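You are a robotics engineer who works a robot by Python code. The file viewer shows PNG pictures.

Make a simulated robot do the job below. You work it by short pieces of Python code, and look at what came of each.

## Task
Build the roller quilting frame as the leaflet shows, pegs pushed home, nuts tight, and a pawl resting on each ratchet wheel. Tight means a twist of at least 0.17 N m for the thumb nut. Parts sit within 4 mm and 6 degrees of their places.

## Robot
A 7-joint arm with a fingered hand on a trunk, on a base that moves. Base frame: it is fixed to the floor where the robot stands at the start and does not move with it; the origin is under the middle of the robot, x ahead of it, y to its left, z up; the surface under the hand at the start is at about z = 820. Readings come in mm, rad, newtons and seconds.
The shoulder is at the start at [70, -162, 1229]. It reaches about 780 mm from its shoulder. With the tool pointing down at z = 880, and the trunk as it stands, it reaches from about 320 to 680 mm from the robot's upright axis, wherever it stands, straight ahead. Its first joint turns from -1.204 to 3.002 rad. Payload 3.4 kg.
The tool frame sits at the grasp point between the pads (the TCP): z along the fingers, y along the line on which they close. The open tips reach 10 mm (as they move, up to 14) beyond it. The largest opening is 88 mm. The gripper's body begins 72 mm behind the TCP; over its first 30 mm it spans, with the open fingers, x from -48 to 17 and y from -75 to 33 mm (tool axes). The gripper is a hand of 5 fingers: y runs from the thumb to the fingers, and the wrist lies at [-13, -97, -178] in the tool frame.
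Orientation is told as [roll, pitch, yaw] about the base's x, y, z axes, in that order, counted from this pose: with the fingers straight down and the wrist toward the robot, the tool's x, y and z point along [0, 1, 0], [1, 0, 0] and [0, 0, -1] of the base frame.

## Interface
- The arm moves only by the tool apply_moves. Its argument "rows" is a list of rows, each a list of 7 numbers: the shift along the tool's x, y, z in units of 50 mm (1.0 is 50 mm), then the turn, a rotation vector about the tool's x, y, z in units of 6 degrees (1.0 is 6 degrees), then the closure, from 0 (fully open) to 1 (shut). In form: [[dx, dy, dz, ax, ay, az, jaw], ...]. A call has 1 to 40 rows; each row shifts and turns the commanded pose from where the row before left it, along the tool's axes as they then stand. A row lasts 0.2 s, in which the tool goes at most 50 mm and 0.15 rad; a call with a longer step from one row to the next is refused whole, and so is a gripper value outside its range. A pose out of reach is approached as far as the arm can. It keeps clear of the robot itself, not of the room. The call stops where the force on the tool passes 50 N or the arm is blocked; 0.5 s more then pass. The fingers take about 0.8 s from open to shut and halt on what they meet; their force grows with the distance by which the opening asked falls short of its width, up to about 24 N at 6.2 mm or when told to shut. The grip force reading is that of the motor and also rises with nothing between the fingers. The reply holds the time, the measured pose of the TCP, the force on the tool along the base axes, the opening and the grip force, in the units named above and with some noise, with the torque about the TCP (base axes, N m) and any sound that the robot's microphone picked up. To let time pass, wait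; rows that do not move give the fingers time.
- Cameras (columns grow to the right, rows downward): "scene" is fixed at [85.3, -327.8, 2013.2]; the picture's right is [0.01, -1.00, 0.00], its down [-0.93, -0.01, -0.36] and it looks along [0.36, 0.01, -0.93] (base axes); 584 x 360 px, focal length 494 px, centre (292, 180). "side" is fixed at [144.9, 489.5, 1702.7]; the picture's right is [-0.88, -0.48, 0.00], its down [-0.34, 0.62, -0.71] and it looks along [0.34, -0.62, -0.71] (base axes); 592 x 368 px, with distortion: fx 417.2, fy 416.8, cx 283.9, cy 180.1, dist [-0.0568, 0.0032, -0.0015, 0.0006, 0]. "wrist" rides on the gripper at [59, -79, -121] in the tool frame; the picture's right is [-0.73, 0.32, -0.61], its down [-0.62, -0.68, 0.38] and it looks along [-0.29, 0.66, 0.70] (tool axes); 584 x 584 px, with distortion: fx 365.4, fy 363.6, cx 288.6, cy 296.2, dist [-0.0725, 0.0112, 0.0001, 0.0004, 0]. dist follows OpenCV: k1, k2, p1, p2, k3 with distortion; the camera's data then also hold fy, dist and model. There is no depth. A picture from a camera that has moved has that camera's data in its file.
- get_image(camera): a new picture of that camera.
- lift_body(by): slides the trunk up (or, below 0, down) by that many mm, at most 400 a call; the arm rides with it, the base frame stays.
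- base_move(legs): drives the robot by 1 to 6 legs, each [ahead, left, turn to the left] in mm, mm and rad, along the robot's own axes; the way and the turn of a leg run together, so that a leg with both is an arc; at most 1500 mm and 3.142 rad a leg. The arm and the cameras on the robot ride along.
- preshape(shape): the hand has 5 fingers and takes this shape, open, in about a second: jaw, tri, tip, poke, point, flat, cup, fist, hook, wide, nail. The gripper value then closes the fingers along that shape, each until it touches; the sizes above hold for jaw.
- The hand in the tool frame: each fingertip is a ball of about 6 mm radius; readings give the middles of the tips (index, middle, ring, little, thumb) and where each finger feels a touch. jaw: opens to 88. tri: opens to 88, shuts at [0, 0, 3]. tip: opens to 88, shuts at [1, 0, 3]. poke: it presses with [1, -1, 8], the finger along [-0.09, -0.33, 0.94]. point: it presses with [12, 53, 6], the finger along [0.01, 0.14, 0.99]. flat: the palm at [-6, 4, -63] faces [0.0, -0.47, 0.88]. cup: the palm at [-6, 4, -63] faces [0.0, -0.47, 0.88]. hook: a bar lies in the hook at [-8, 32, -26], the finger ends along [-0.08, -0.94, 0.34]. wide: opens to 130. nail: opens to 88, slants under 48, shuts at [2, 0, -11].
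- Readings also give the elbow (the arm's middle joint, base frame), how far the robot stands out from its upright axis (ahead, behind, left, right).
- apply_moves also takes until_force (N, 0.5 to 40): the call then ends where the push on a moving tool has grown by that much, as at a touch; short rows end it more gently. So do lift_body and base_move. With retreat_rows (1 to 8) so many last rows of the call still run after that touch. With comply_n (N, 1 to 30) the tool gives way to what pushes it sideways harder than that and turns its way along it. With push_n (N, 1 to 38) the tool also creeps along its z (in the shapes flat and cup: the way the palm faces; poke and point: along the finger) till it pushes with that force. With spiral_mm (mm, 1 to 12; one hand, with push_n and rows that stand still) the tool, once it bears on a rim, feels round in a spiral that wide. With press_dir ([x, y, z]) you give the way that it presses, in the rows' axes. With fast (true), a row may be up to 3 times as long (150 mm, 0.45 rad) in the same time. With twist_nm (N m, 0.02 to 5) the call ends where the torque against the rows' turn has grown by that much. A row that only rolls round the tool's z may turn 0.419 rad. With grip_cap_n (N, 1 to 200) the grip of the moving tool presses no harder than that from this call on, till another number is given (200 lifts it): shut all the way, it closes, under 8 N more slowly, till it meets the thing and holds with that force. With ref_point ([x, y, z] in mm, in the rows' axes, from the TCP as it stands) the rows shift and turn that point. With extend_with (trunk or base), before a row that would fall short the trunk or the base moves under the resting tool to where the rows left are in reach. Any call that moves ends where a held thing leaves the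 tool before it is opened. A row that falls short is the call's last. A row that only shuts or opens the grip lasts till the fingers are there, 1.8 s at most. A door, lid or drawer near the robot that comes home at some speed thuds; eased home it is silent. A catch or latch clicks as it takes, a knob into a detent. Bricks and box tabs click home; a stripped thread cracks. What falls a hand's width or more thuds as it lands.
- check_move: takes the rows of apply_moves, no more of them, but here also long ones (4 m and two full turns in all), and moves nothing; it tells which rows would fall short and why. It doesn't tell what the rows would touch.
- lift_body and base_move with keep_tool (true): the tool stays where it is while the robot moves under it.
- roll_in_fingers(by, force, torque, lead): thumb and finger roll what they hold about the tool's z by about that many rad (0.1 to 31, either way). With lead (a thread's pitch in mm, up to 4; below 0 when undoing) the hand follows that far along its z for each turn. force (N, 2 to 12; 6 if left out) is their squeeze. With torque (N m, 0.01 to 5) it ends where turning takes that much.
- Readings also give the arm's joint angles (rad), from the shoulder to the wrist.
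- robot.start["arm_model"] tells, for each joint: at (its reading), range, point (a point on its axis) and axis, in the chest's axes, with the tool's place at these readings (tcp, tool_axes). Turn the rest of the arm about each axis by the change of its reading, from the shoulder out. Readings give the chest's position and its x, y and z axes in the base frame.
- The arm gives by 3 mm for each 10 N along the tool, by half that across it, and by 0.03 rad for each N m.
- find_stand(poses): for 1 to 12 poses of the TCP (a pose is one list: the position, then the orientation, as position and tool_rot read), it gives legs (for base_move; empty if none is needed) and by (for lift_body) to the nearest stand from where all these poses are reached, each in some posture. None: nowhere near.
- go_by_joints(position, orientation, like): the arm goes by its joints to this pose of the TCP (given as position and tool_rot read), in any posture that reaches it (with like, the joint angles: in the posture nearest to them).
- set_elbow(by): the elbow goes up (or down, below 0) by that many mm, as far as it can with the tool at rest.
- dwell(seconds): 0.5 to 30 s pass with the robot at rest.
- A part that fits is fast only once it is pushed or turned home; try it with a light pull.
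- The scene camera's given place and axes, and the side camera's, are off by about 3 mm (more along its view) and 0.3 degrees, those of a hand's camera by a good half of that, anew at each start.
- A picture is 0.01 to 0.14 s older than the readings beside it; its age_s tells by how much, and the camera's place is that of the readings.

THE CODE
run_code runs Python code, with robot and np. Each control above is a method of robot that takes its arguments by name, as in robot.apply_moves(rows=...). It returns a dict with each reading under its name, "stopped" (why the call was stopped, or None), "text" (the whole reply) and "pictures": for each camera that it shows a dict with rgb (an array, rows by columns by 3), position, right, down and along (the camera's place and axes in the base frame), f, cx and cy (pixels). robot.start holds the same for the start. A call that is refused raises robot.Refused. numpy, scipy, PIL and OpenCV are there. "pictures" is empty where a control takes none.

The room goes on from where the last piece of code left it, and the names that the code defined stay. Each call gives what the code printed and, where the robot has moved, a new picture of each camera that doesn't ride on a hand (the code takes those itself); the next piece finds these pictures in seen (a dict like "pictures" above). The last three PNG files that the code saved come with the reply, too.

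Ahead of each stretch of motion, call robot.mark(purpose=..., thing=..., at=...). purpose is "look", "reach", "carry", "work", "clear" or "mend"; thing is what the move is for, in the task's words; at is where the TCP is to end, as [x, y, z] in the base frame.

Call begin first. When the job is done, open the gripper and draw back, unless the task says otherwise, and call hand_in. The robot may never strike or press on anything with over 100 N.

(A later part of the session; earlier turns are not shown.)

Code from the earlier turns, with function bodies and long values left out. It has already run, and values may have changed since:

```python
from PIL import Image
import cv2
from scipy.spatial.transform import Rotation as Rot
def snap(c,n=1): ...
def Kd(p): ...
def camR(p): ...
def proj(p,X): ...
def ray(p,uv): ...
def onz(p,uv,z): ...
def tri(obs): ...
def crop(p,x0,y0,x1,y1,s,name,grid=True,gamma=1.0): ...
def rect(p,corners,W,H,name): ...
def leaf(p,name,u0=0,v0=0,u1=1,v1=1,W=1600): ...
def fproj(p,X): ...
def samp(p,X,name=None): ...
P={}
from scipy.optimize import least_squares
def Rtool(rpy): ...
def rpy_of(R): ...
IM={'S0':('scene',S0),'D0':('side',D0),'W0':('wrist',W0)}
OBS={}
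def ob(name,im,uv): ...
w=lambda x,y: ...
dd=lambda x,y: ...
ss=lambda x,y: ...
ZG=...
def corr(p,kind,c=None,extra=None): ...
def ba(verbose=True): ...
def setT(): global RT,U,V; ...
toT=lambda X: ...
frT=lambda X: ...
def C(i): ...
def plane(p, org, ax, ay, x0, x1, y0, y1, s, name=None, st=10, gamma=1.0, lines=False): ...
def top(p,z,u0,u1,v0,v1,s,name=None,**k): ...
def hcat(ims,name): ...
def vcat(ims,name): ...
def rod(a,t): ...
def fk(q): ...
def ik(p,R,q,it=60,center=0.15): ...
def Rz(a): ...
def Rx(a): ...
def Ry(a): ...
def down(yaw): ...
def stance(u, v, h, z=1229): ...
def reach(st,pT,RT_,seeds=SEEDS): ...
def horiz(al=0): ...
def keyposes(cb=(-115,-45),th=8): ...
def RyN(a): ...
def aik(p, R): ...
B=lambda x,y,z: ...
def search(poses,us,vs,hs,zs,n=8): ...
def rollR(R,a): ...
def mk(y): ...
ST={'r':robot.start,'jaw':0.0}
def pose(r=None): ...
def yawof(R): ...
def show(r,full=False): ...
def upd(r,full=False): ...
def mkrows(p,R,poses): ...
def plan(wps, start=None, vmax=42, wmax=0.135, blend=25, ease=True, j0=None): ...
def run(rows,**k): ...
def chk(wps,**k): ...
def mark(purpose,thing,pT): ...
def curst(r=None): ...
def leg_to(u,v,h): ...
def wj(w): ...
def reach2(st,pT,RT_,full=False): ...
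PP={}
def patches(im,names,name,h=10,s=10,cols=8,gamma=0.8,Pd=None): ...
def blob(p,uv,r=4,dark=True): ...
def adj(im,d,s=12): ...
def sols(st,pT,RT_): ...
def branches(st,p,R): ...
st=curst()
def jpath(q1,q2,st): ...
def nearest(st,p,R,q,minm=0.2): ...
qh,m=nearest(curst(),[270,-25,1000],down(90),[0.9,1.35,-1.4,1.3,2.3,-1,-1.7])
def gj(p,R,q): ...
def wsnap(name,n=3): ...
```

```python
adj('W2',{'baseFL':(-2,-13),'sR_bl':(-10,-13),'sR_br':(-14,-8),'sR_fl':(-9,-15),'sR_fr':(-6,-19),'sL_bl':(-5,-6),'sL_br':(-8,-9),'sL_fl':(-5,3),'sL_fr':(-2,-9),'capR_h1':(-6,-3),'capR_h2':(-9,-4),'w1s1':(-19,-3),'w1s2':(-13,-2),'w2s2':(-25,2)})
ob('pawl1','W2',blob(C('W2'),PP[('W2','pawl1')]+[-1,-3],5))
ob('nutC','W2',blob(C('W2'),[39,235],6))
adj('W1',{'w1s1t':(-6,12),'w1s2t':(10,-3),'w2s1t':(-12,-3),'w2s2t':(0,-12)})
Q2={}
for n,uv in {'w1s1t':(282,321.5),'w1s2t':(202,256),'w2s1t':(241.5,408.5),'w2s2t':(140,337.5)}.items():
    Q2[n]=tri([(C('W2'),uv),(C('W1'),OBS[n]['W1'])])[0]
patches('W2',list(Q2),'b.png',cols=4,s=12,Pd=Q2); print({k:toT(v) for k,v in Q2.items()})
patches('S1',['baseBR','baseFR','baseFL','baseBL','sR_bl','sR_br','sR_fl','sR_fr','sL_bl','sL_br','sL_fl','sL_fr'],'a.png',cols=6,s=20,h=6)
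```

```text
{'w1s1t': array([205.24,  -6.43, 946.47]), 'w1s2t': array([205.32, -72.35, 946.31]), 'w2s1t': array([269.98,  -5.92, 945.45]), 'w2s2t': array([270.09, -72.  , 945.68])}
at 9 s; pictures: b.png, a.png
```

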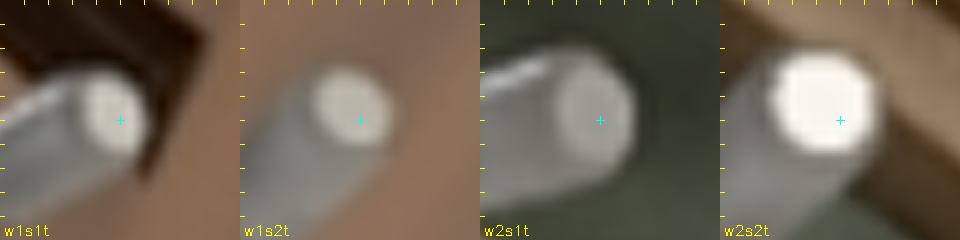

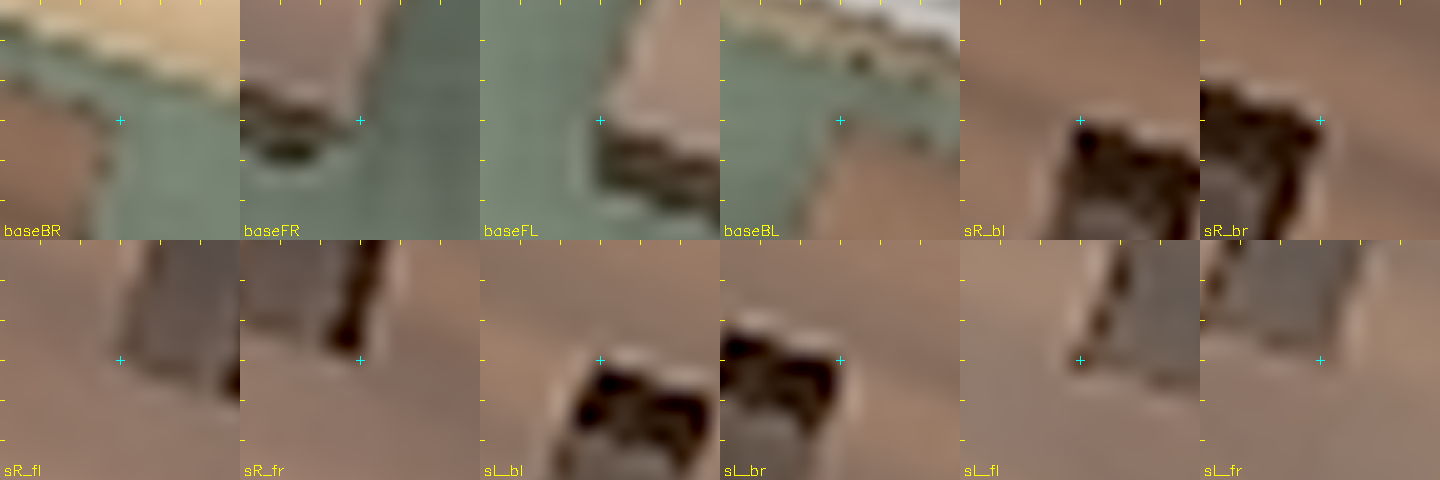

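```python
adj('W2',{'w1s1t':(-5,-7),'w1s2t':(-8,-13),'w2s1t':(-4,-8),'w2s2t':(-17,-17)})
adj('S1',{'sL_bl':(-2,2),'sL_br':(2,2),'sL_fl':(-8,12),'sL_fr':(12,10),'baseFL':(0,-3)},s=20)
ZG.append(['w1s1t','w1s2t','w2s1t','w2s2t'])
x=ba(); print(x[18:36].reshape(-1,6)*[1,1,1,1000,1000,1000])
for k in P: print(k,toT(P[k]))
a=top(C('W2'),toT(P['w1s1'])[2],185,290,-150,70,5)
b=plane(C('W2'),[toT(P['w2s1'])[0]+8,0,0],[0,1,0],[0,0,1],-150,70,815,955,5)
hcat([a,b],'a.png')
```

```text
scene [ 1.91  1.15 -3.48] [0.3  0.08 0.02]
side [-0.14  0.09  3.58] [ 0.1  -0.06 -0.1 ]
wrist [-0.09  0.29 -0.67] [ 0.02 -0.03  0.28]
S0 rms 0.16 []
D0 rms 0.14 []
W0 rms 0.28 [('baseBR', [-0.3, -0.9]), ('pawl3', [0.5, 0.9])]
W1 rms 0.19 []
S1 rms 0.3 []
W2 rms 0.2 [('sL_fl', [-0.1, -0.9])]
[[ 0.01 -0.02  0.05  0.2  -0.23  0.18]
 [ 0.01 -0.01 -0.12 -0.07  0.07 -0.28]
 [-0.03  0.04  0.06 -0.07  0.1   0.53]]
nutA [-728.75 -146.95  837.82]
nutB [-697.08 -108.09  837.79]
nutC [ 204.77 -171.3   837.83]
capL_h1 [-740.56   16.55  854.29]
capL_h2 [-741.09  -49.39  854.29]
capR_h1 [-334.43   60.12  854.27]
capR_h2 [-268.64   60.13  854.32]
wh1 [-631.6   -91.83  851.87]
wh2 [-556.99  -90.29  851.88]
wh3 [-463.15  -90.46  851.9 ]
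peg1 [-593.46 -170.49  843.71]
peg2 [-463.87 -170.6   843.7 ]
pawl2 [ 258.42 -174.16  838.47]
matFL [-754.93 -193.65  817.8 ]
matBL [-753.54  118.96  824.87]
matFR [ 306.26 -198.18  824.77]
baseFR [ 160.43 -100.02  854.22]
baseBR [160.83  99.02 854.27]
w1s1 [206.51  -6.43 908.43]
w1s2 [206.57 -72.37 908.43]
w2s1 [271.38  -6.33 908.4 ]
w2s2 [271.41 -72.32 908.36]
w2s1t [271.13  -5.91 946.19]
w2s2t [271.17 -72.23 946.12]
baseBL [-159.4    98.45  854.14]
baseFL [-159.51 -100.09  854.23]
baseFLb [-159.49  -99.63  824.85]
sL_bl [-132.     40.33  854.22]
sL_br [-116.95   40.41  854.18]
sL_fl [-132.84  -41.54  854.03]
sL_fr [-116.33  -41.16  854.24]
sR_bl [117.28  39.78 854.32]
sR_br [133.89  40.13 854.14]
sR_fl [117.33 -41.39 854.22]
sR_fr [134.21 -41.27 854.24]
pawl1 [  98.37 -151.09  838.55]
pawl3 [247.79 103.51 838.28]
leafTL [-432.68  276.99 1084.07]
leafBR [-13.47 130.1  819.41]
nutD [236.96  66.47 837.84]
w1s1t [206.16  -6.24 946.3 ]
w1s2t [206.2  -72.33 946.26]
at 9 s; pictures: a.png
```

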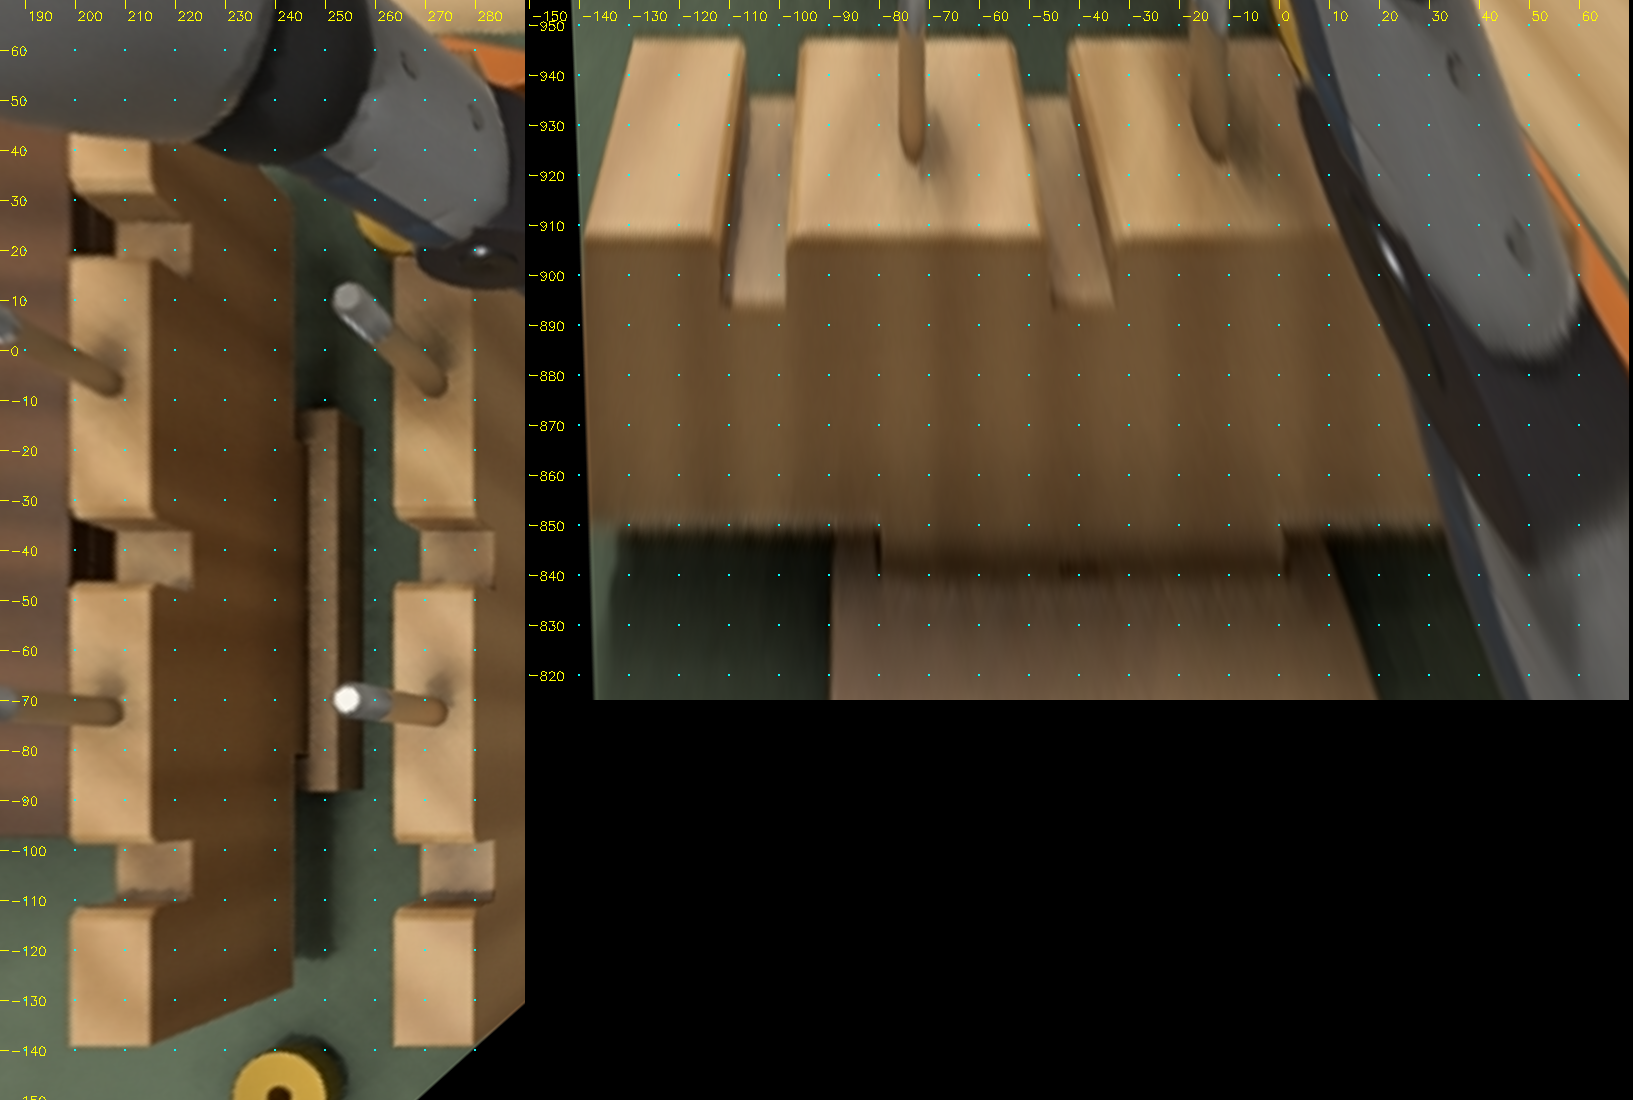

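```python
mark('reach','side wall',[271.5,-50,890.5])
wps=[([271.5,-50,940],down(90),wj(38)),([271.5,-50,890.5],None,None)]
r=chk(wps,vmax=25)
if 'every row' in r['text']:
    run(plan(wps,vmax=25)[0])
wsnap('W3'); crop(C('W3'),0,0,584,584,2,'a.png'); print(ST['r']['fingertips'])
```

```text
7 every row is in reach
fingertips at the last pose, as now bent (base frame): [[339.0, -718.0, 889.0], [353.0, -722.0, 888.0], [366.0, -726.0, 891.0], [378.0, -732.0, 907.0], [312.0, -814.0, 890.0]]
t 11.1 stop None | T [271.79 -49.76 891.9 ] yaw 90.28 z [-0. -0. -1.] | F [-0.48  0.47  0.  ] M [-0.03 -0.02  0.01] w 36.5 g 0.1 q [ 0.73  1.28 -1.43  1.22  2.43 -0.89 -1.89]
    joints allow a turn about the tool's z of: [0.873, -1.745]
[[4.7, 23.9, 3.8], [-9.4, 24.7, 2.5], [-22.6, 24.7, 0.3], [-35.2, 26.7, -10.0], [0.2, -24.5, 2.4]]
at 11 s; pictures: scene, side, a.png
```

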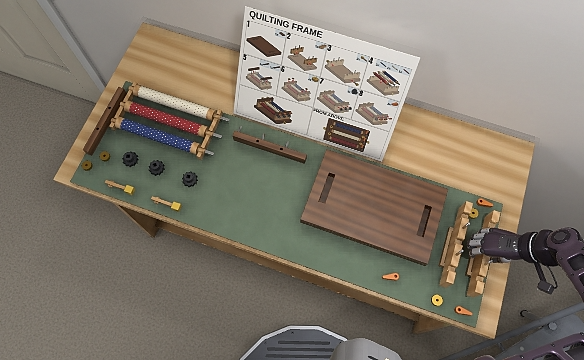

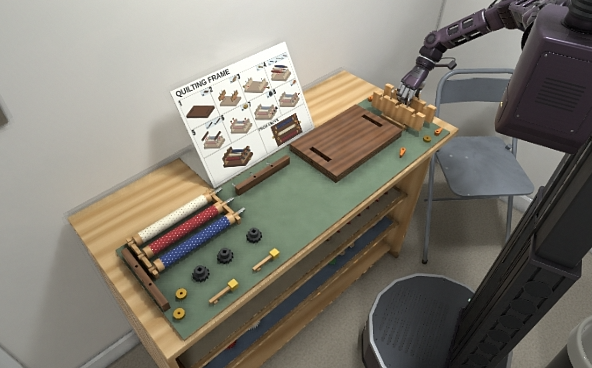

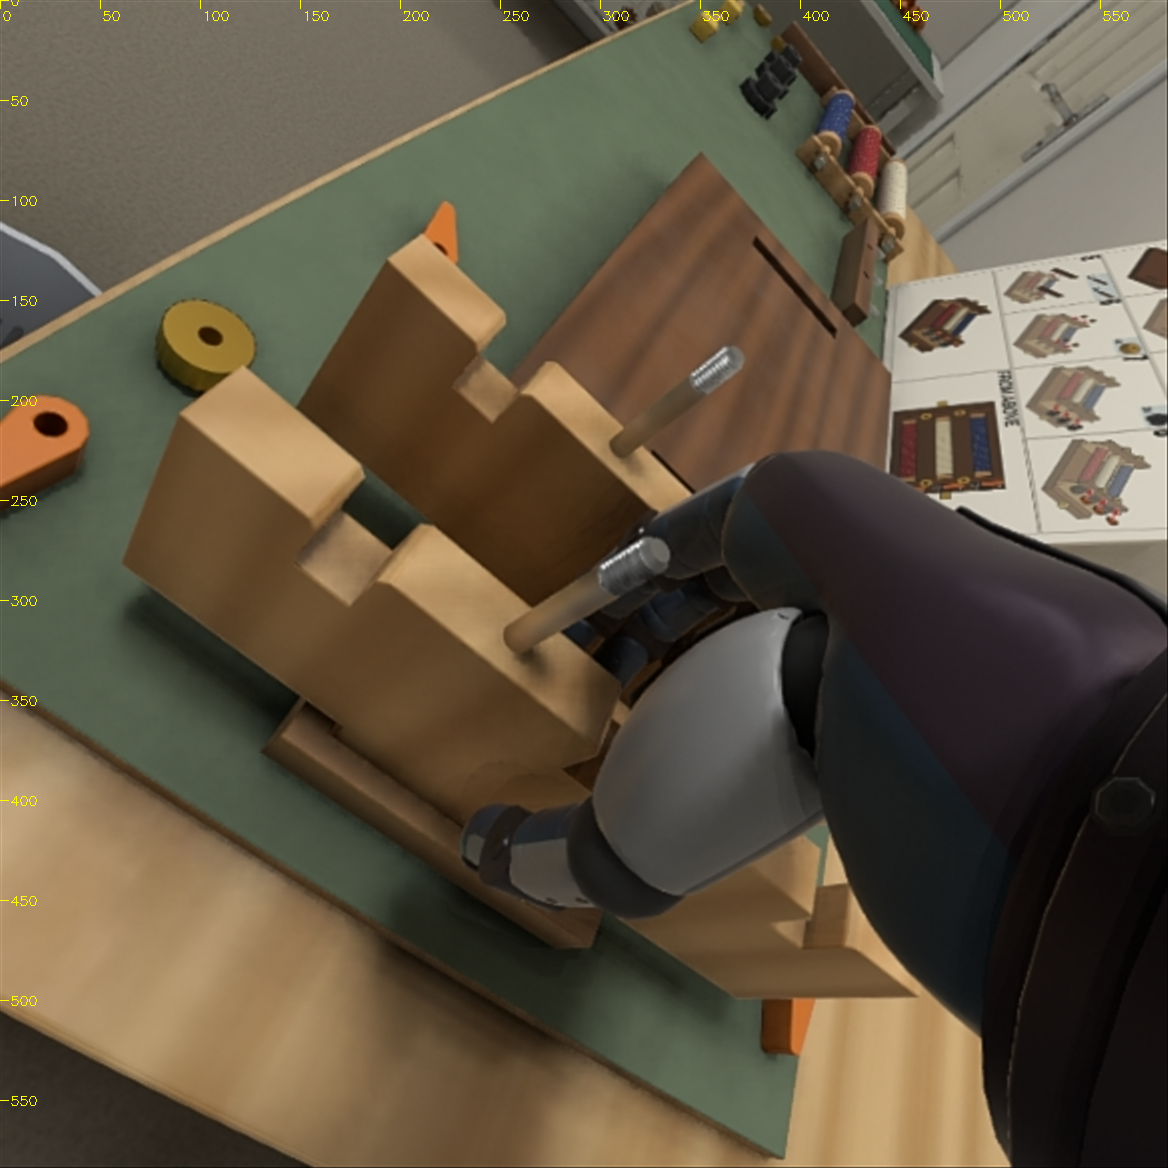

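```python
def grip(j,**k):
    r=robot.apply_moves(rows=[[0,0,0,0,0,0,float(j)]],**k); ST['jaw']=j; return upd(r)
r=grip(1.0); print(r['fingertips'])
wsnap('W4')
def wall_edges():
    E=[]
    # model: x thickness, y length, z=0 at shoulders (bottom of wall body)
    for sx in (-8,8):
        E+= [((sx,-100,0),(sx,-100,60)),((sx,100,0),(sx,100,60)),((sx,-100,0),(sx,-40,0)),((sx,40,0),(sx,100,0)),((sx,-40,0),(sx,-40,-24)),((sx,40,0),(sx,40,-24)),((sx,-40,-24),(sx,40,-24))]
        for a,b in [(-100,-74),(-58,-8),(8,58),(74,100)]: E.append(((sx,a,60),(sx,b,60)))
        for c in (-66,0,66): E.append(((sx,c-6,46),(sx,c+6,46)))
    E+=[((-8,-100,60),(8,-100,60)),((-8,100,60),(8,100,60))]
    return np.array(E,float)
def circ(c,r,ax=2,n=24,a0=0,a1=360):
    t=np.radians(np.linspace(a0,a1,n+1)); i,j=[(1,2),(2,0),(0,1)][ax]; X=np.tile(np.array(c,float),(n+1,1)); X[:,i]+=r*np.cos(t); X[:,j]+=r*np.sin(t)
    return np.stack([X[:-1],X[1:]],1)
def box(x0,x1,y0,y1,z0,z1):
    E=[]
    for y in (y0,y1):
        for z in (z0,z1): E.append(((x0,y,z),(x1,y,z)))
    for x in (x0,x1):
        for z in (z0,z1): E.append(((x,y0,z),(x,y1,z)))
        for y in (y0,y1): E.append(((x,y,z0),(x,y,z1)))
    return np.array(E,float)
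WALL=np.vstack([wall_edges()]+[circ((0,y,z),3,n=12) for y in(-33,33) for z in (60,98)])
def overlay(p,items,name,reg=(0,0,584,584),s=2,gamma=0.85):
    im=crop(p,*reg,s,None,gamma=gamma)
    for it in items:
        E,t,R=it[:3]; col=it[3] if len(it)>3 else (0,255,255)
        for a,b in E:
            X=frT((a+np.linspace(0,1,8)[:,None]*(b-a))@R.T+t); u,v=fproj(p,X)
            if (u==-50).any(): continue
            q=(np.c_[(u-reg[0])*s,(v-reg[1])*s]*16).astype(np.int32); cv2.polylines(im,[q],False,col,1,cv2.LINE_AA,4)
    if name: Image.fromarray(im).save(name)
    return im
I3=np.eye(3)
overlay(C('W4'),[(WALL,np.array([271.3,-39.3,848.4]),I3)],'a.png',(40,150,480,520),3.2);
```

```text
t 12.6 stop None | T [270.72 -50.02 891.8 ] yaw 90.39 z [ 0.  0. -1.] | F [-1.46  0.24  1.  ] M [-0.01 -0.03  0.05] w 10.3 g 8.9 q [ 0.73  1.28 -1.43  1.23  2.43 -0.89 -1.89]
    mean force: [0.11, 0.36, 0.44]
    touch: [-, [-8.7, 3.0, 4.4], -, [-36.1, 2.3, -9.3], [-0.1, -13.6, 2.8]]
    joints allow a turn about the tool's z of: [0.873, -1.745]
[[5.0, 10.7, 4.1], [-9.0, 8.0, 3.3], [-23.3, 9.7, 0.7], [-36.2, 5.8, -10.1], [0.2, -18.3, 3.5]]
at 13 s; pictures: scene, side, a.png
```

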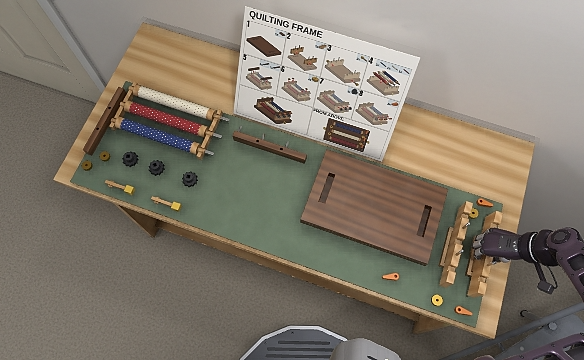

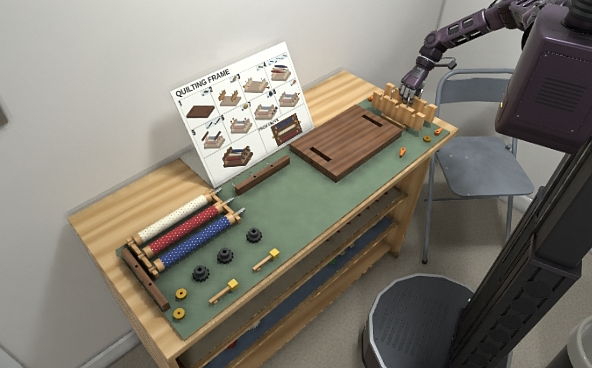

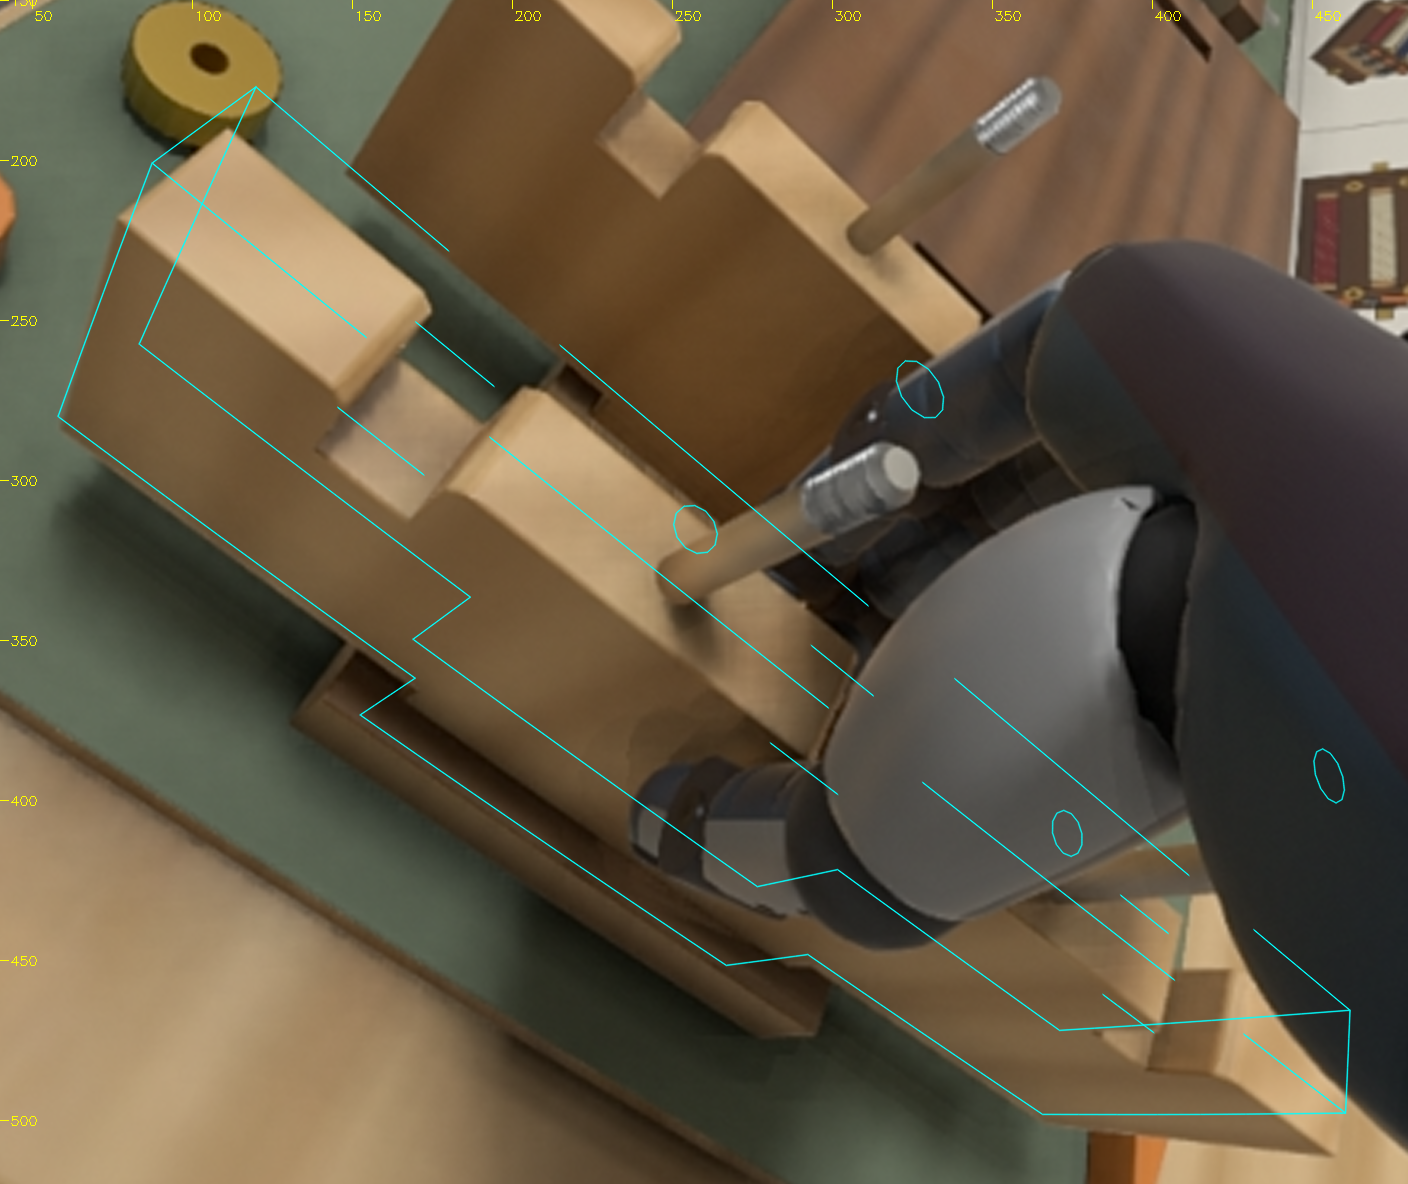

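```python
def fitpose(obs,t0,R0_,prior=None,dof=(1,1,1,1,1,1),sig=0.5,quiet=False):
    # obs: list of (cam, model point, uv) ; prior: 6 sigmas
    dof=np.array(dof,bool)
    def un(x):
        y=np.zeros(6); y[dof]=x; return np.array(t0,float)+y[:3],Rot.from_rotvec(y[3:]).as_matrix()@R0_,y
    def res(x):
        t,R,y=un(x); r=[]
        for p,X,uv in obs:
            u,v=fproj(p,frT(R@np.array(X,float)+t)); r+=[(u-uv[0])/sig,(v-uv[1])/sig]
        if prior is not None: r+=list(y/np.array(prior))
        return np.array(r,float)
    s=least_squares(res,np.zeros(dof.sum()),loss='soft_l1',x_scale='jac'); t,R,y=un(s.x)
    if not quiet: print('t',t,'rot',Rot.from_matrix(R).as_rotvec(degrees=True),'res',(res(s.x)[:2*len(obs)]*sig).round(1))
    return t,R
from scipy.ndimage import map_coordinates,gaussian_filter
def edgefit(views,t0,R0_,rng=(4,2.5,1.5),prior=(5,5,5,.1,.1,.1),dof=(1,1,1,1,1,1),step=2.0,thr=2.0,quiet=False):
    # views: list of (cam, edges)
    dof=np.array(dof,bool); t,R=np.array(t0,float),R0_; y=np.zeros(6)
    SM=[]
    for p,E in views:
        Xs=[];Ds=[]
        for a,b in E:
            L=np.linalg.norm(b-a); n=max(1,int(L/step))
            for s in (np.arange(n)+0.5)/n: Xs.append(a+s*(b-a)); Ds.append((b-a)/L)
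        img=np.sqrt(gaussian_filter(p['rgbf'],(0.6,0.6,0))+4)*16
        SM.append((p,np.array(Xs),np.array(Ds),img))
    def un(x):
        y=np.zeros(6); y[dof]=x; return np.array(t0,float)+y[:3],Rot.from_rotvec(y[3:]).as_matrix()@R0_,y
    x=np.zeros(dof.sum())
    for rg in rng:
        t,R,y=un(x); M=[]
        for p,Xs,Ds,img in SM:
            q=np.c_[fproj(p,frT(Xs@R.T+t))]; q2=np.c_[fproj(p,frT((Xs+0.2*Ds)@R.T+t))]; d=q2-q; d/=np.linalg.norm(d,axis=1,keepdims=True)+1e-9; nn=np.c_[-d[:,1],d[:,0]]
            ks=np.arange(-rg-0.5,rg+0.51,0.125); pr=0
            for o in (-1,0,1):
                G=q[:,None]+ks[None,:,None]*nn[:,None]+o*d[:,None]
                pr=pr+np.stack([map_coordinates(img[...,c],[G[...,1],G[...,0]],order=1,mode='nearest') for c in range(3)],-1)/3
            g=np.linalg.norm(pr[:,8:]-pr[:,:-8],axis=2); kk=ks[4:-4]; i=g.argmax(1); gm=g.max(1)
            ok=(gm>thr)&(i>0)&(i<len(kk)-1)&(q>3).all(1)&(q[:,0]<img.shape[1]-4)&(q[:,1]<img.shape[0]-4)
            wv=np.clip(g-0.8*gm[:,None],0,None)*(np.abs(kk[None]-kk[i][:,None])<1.2); off=(wv*kk).sum(1)/(wv.sum(1)+1e-9)
            M.append((p,Xs[ok],(q+off[:,None]*nn)[ok],nn[ok]))
        def res(x):
            t,R,y=un(x)
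            return np.concatenate([((np.c_[fproj(p,frT(X@R.T+t))]-tg)*n).sum(1)/0.5 for p,X,tg,n in M]+[y/np.array(prior)])
        x=least_squares(res,x,loss='cauchy',x_scale=np.array([1,1,1,.01,.01,.01])[dof]).x
    t,R,y=un(x); e=res(x)[:-6]*0.5
    if not quiet: print('t',t,'rot',Rot.from_matrix(R).as_rotvec(degrees=True),'n',len(e),'/',sum(len(s[1]) for s in SM),'med %.2f'%np.median(np.abs(e)))
    return t,R
c=lambda x,y:(40+x/3.2,150+y/3.2); p=C('W4')
tw,Rw=fitpose([(p,(8,-100,60),c(118,216)),(p,(-8,-100,60),c(228,128)),(p,(8,-100,0),c(60,429)),(p,(0,-33,98),c(901,467)),(p,(8,100,0),c(1046,1124)),(p,(8,100,60),c(1338,1156)),(p,(8,-60,46),c(410,519))],[271.3,-39.3,848.4],I3)
WVIS=np.array([((8,-100,0),(8,-100,60)),((8,-100,0),(8,-42,0)),((8,-100,60),(8,-75,60)),((-8,-100,60),(-8,-75,60)),((-8,-100,60),(8,-100,60)),((8,-57,60),(8,-12,60)),((-8,-57,60),(-8,-44,60)),((8,45,0),(8,100,0)),((8,100,0),(8,100,60)),((8,76,60),(8,100,60))],float)
tw,Rw=edgefit([(p,WVIS)],tw,Rw)
print('before grip'); edgefit([(C('W3'),WVIS)],[271.3,-39.3,848.4],I3)
overlay(p,[(WALL,tw,Rw)],'a.png',(40,150,480,520),3.2);
```

```text
t [272.52 -37.54 848.07] rot [0.1  4.53 0.18] res [ 0.2 -0.   0.5 -0.6 -0.1  1.9 -0.2  0.3 -0.5 -0.3  1.7  0.  -0.7 -0.2]
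t [272.07 -37.86 847.27] rot [-0.03  4.98  0.03] n 188 / 188 med 0.08
before grip
t [271.02 -40.29 846.98] rot [ 0.08  0.61 -0.01] n 187 / 188 med 0.08
at 13 s; pictures: a.png
```

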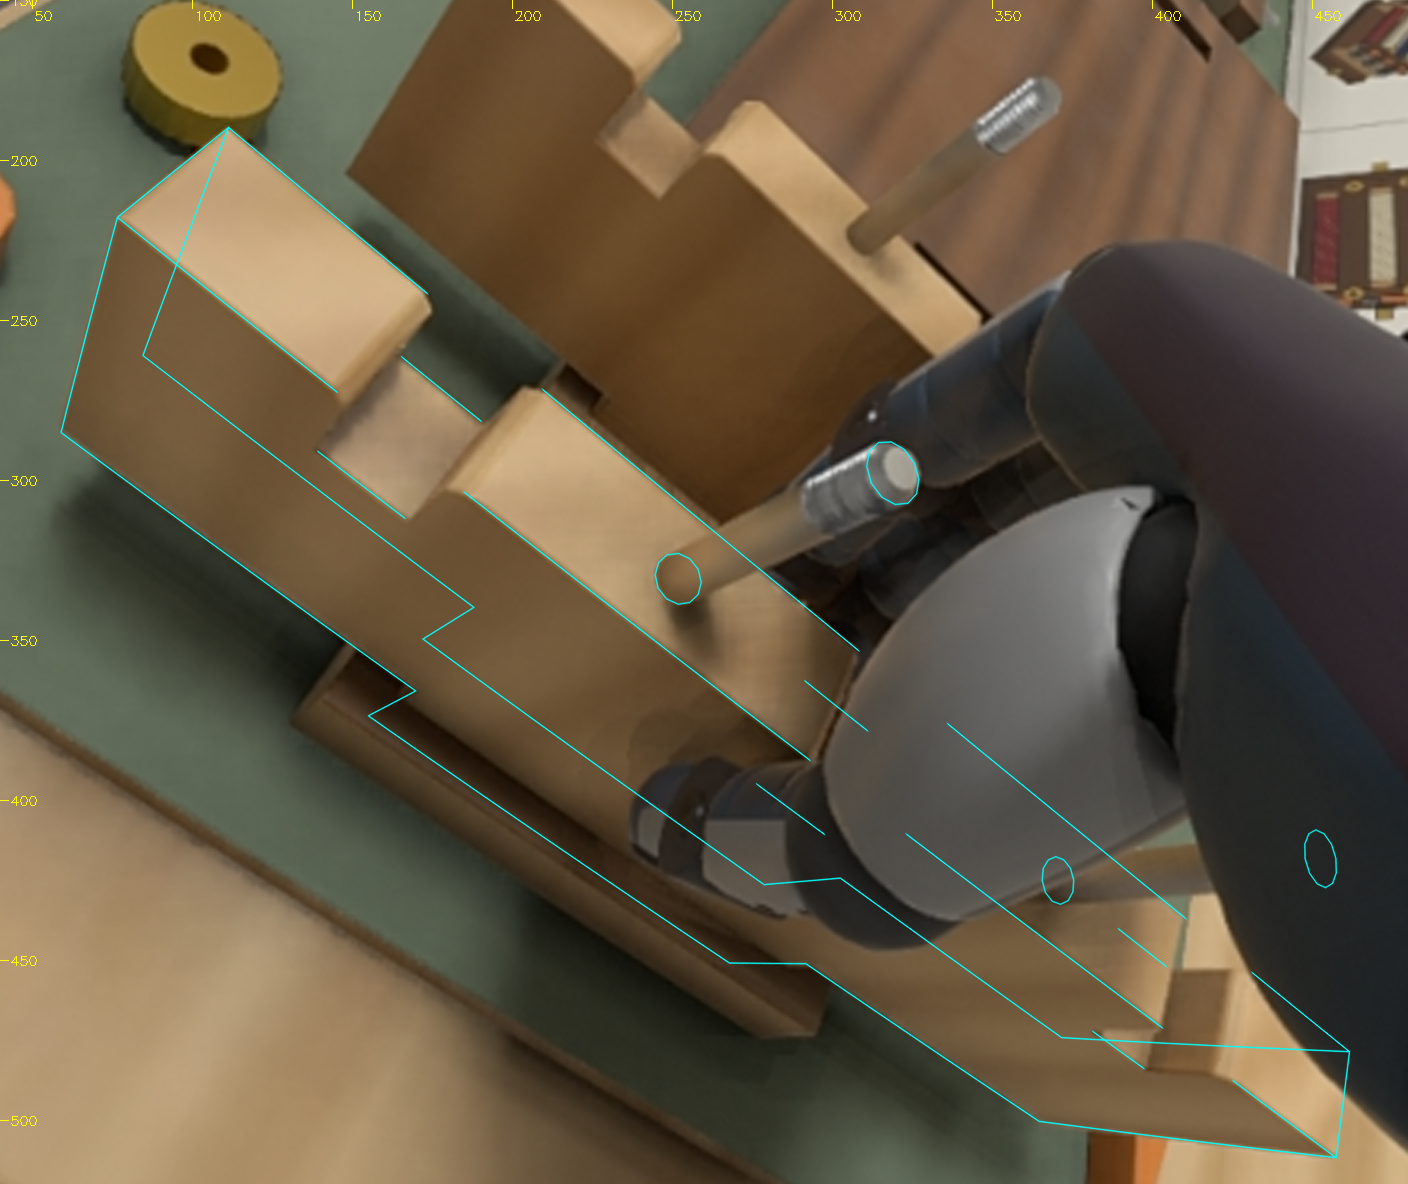

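```python
mark('carry','side wall',[-124.5,-11,897])
p0,Rr=pose()
r=run(plan([(p0+Rw[:,2]*32,None,None)],vmax=10)[0],until_force=10)
print(r['fingertips'])
wsnap('W5')
def inhand(t,R,r=None):
    p,Rt=pose(r); return Rt.T@(t-p),Rt.T@R
def outhand(h,r=None):
    p,Rt=pose(r); return p+Rt@h[0],Rt@h[1]
def campose(p):  # tool pose implied by the raw wrist picture
    return p['pose']
H=inhand(tw,Rw,IM['W4'][1]['r']); t,R=outhand(H)
overlay(C('W5'),[(WALL,t,R)],'a.png',(20,100,500,560),2.8);
```

```text
t 14.4 stop None | T [274.7  -50.23 922.9 ] yaw 90.28 z [ 0.  0. -1.] | F [ 0.03  0.54 -1.6 ] M [-0.01 -0.01  0.  ] w 7.1 g 24.5 q [ 0.77  1.36 -1.41  1.32  2.38 -0.92 -1.81]
    touch: [[5.7, 6.3, 2.9], [-8.6, 3.8, 2.5], [-21.7, 2.4, -1.1], [-34.6, -0.4, -11.4], [2.3, -11.7, 1.8]]
    joints allow a turn about the tool's z of: [0.698, -1.745]
[[4.6, 9.1, 2.1], [-7.2, 8.3, 3.1], [-23.0, 7.2, -1.4], [-34.5, 4.5, -10.7], [2.3, -14.0, 1.9]]
at 14 s; pictures: scene, side, a.png
```

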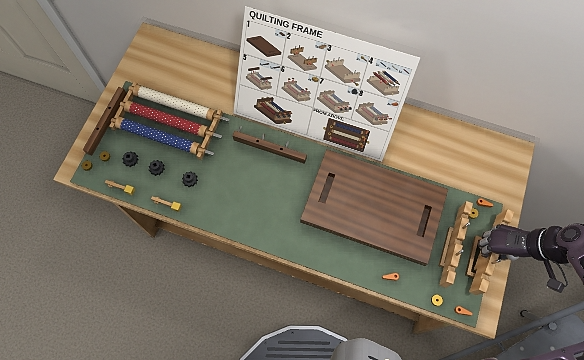

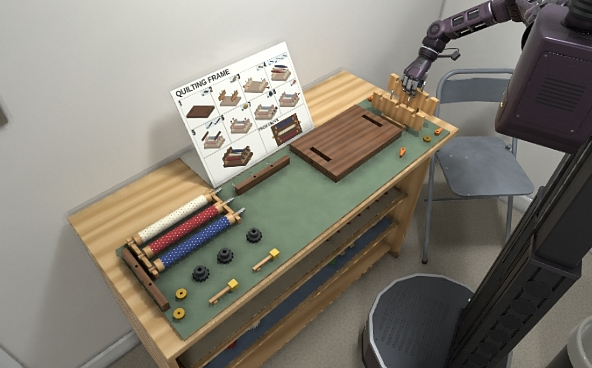

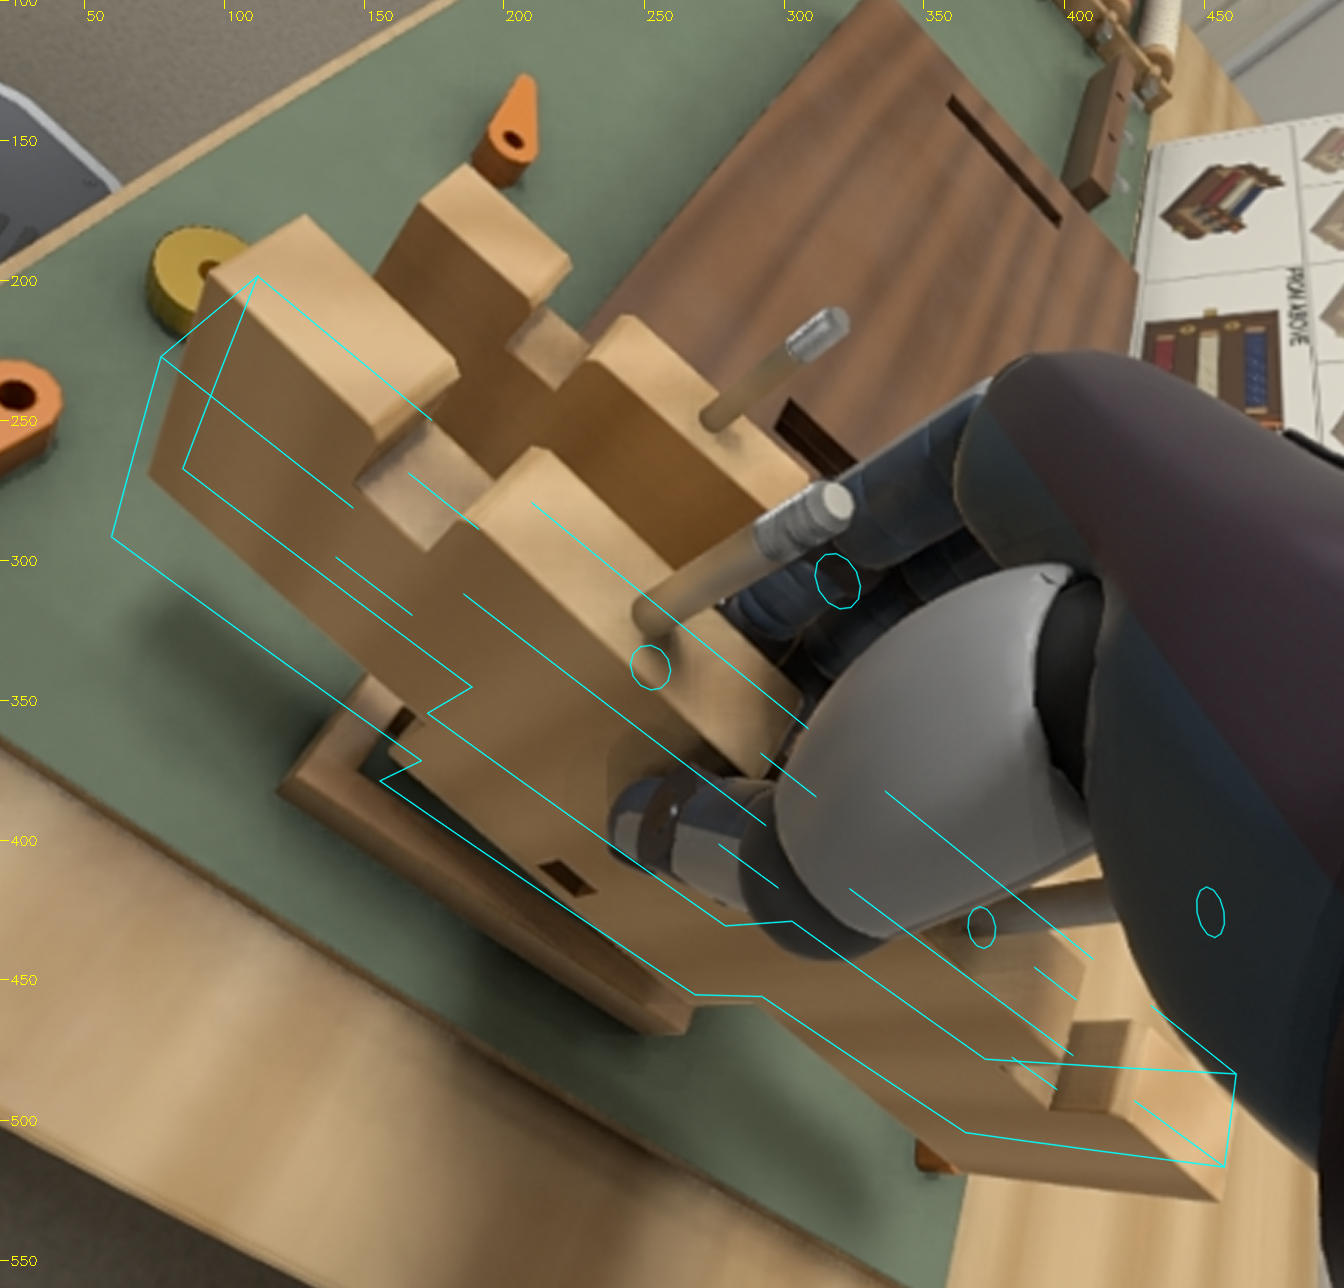

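```python
c=lambda x,y:(20+x/2.8,100+y/2.8); p=C('W5')
t,R=fitpose([(p,(8,-100,60),c(212,275)),(p,(-8,-100,60),c(305,214)),(p,(8,-100,0),c(148,473)),(p,(0,-33,98),c(838,505)),(p,(8,100,60),c(1221,1202)),(p,(8,-60,46),c(427,552)),(p,(8,-40,-24),c(389,754))],t,R)
t,R=edgefit([(p,WVIS)],t,R)
H=inhand(t,R); print(H)
plane(p,t+R@[8,0,0],R[:,1],R[:,2],-50,30,-30,10,14,'a.png',st=5)
def toolfor(h,t,R):
    Rt=R@h[1].T; return t-Rt@h[0],Rt
sL=np.array([-124.5,-0.6,854.2]); sR=np.array([125.7,-0.6,854.2])
pT,RT_=toolfor(H,sL+[0,0,24+12],I3); print(pT,RT_)
p0,R0c=pose()
wps=[([p0[0],p0[1],1030],None,None),([150,-35,1030],None,None),(pT+[0,0,45],RT_,None),(pT,None,None)]
chk(wps,blend=35)
```

```text
t [274.88 -40.26 879.76] rot [ 0.9   3.57 -5.77] res [-0.1 -0.6  1.4  0.1  0.   2.5 -0.3  0.8  0.6 -0.2 -0.  -0.3 -1.5 -0.5]
t [274.52 -40.59 879.73] rot [ 1.38  4.08 -6.12] n 188 / 188 med 0.20
(array([-9.64,  0.18, 43.17]), array([[ 0.11, -0.99,  0.03],
       [-0.99, -0.11, -0.07],
       [ 0.07, -0.02, -1.  ]]))
[-126.42   -9.29  933.53] [[ 0.11 -0.99  0.07]
 [-0.99 -0.11 -0.02]
 [ 0.03 -0.07 -1.  ]]
15 every row is in reach
fingertips at the last pose, as now bent (base frame): [[494.0, -393.0, 930.0], [507.0, -397.0, 929.0], [521.0, -401.0, 933.0], [533.0, -405.0, 943.0], [492.0, -416.0, 932.0]]
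at 14 s; pictures: scene, side, a.png
```

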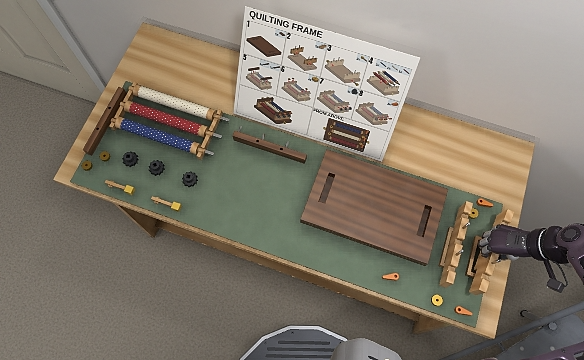

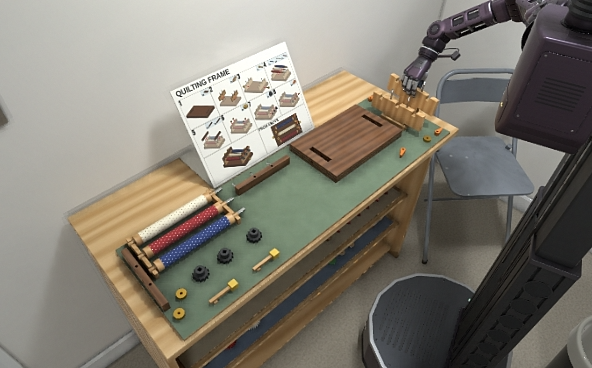

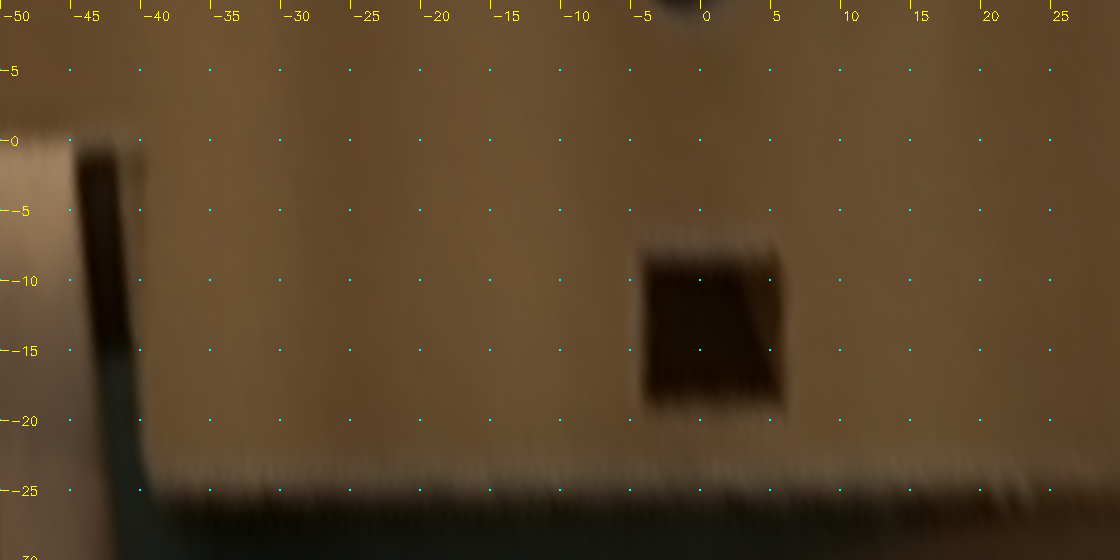

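```python
r=run(plan(wps,blend=35,vmax=38)[0]); print(r['fingertips'])
p=wsnap('W6')
t,R=outhand(H); print('pred',t)
t,R=edgefit([(p,WVIS)],t,R); H=inhand(t,R); print(H)
BASE=np.vstack([box(-160,160,-100,100,-30,0)]+[box(x-8.5,x+8.5,-40.5,40.5,0,0.01) for x in(-125,125)])
tb=np.array([0.6,-0.6,854.2]); Rb=I3
overlay(p,[(WALL,t,R),(BASE,tb,Rb,(255,0,255))],'a.png',(0,100,500,584),2.8);
```

```text
t 18.2 stop None | T [-126.7    -7.36  932.  ] yaw 96.01 z [ 0.07 -0.03 -1.  ] | F [ 0.   0.  -0.6] M [ 0.01  0.04 -0.02] w 6.9 g 24.1 q [ 1.1   0.45 -1.47  1.17  1.66 -0.88 -0.81]
    touch: [[3.5, 4.7, 2.3], [-8.5, 3.8, 3.0], [-22.0, 2.3, 0.0], [-36.3, 1.5, -10.7], [-2.3, -10.4, 1.9]]
    joints allow a turn about the tool's z of: [2.793, -0.698]
[[3.2, 8.7, 2.0], [-9.0, 7.7, 2.7], [-22.0, 7.1, 0.1], [-35.7, 6.1, -10.5], [-1.8, -15.5, 2.5]]
pred [-124.72    1.1   888.63]
t [-124.72    2.96  887.44] rot [-3.8   0.19  1.57] n 186 / 188 med 0.15
(array([-11.53,   0.07,  44.31]), array([[ 0.08, -1.  , -0.03],
       [-0.99, -0.07, -0.08],
       [ 0.08,  0.04, -1.  ]]))
at 18 s; pictures: scene, side, a.png
```

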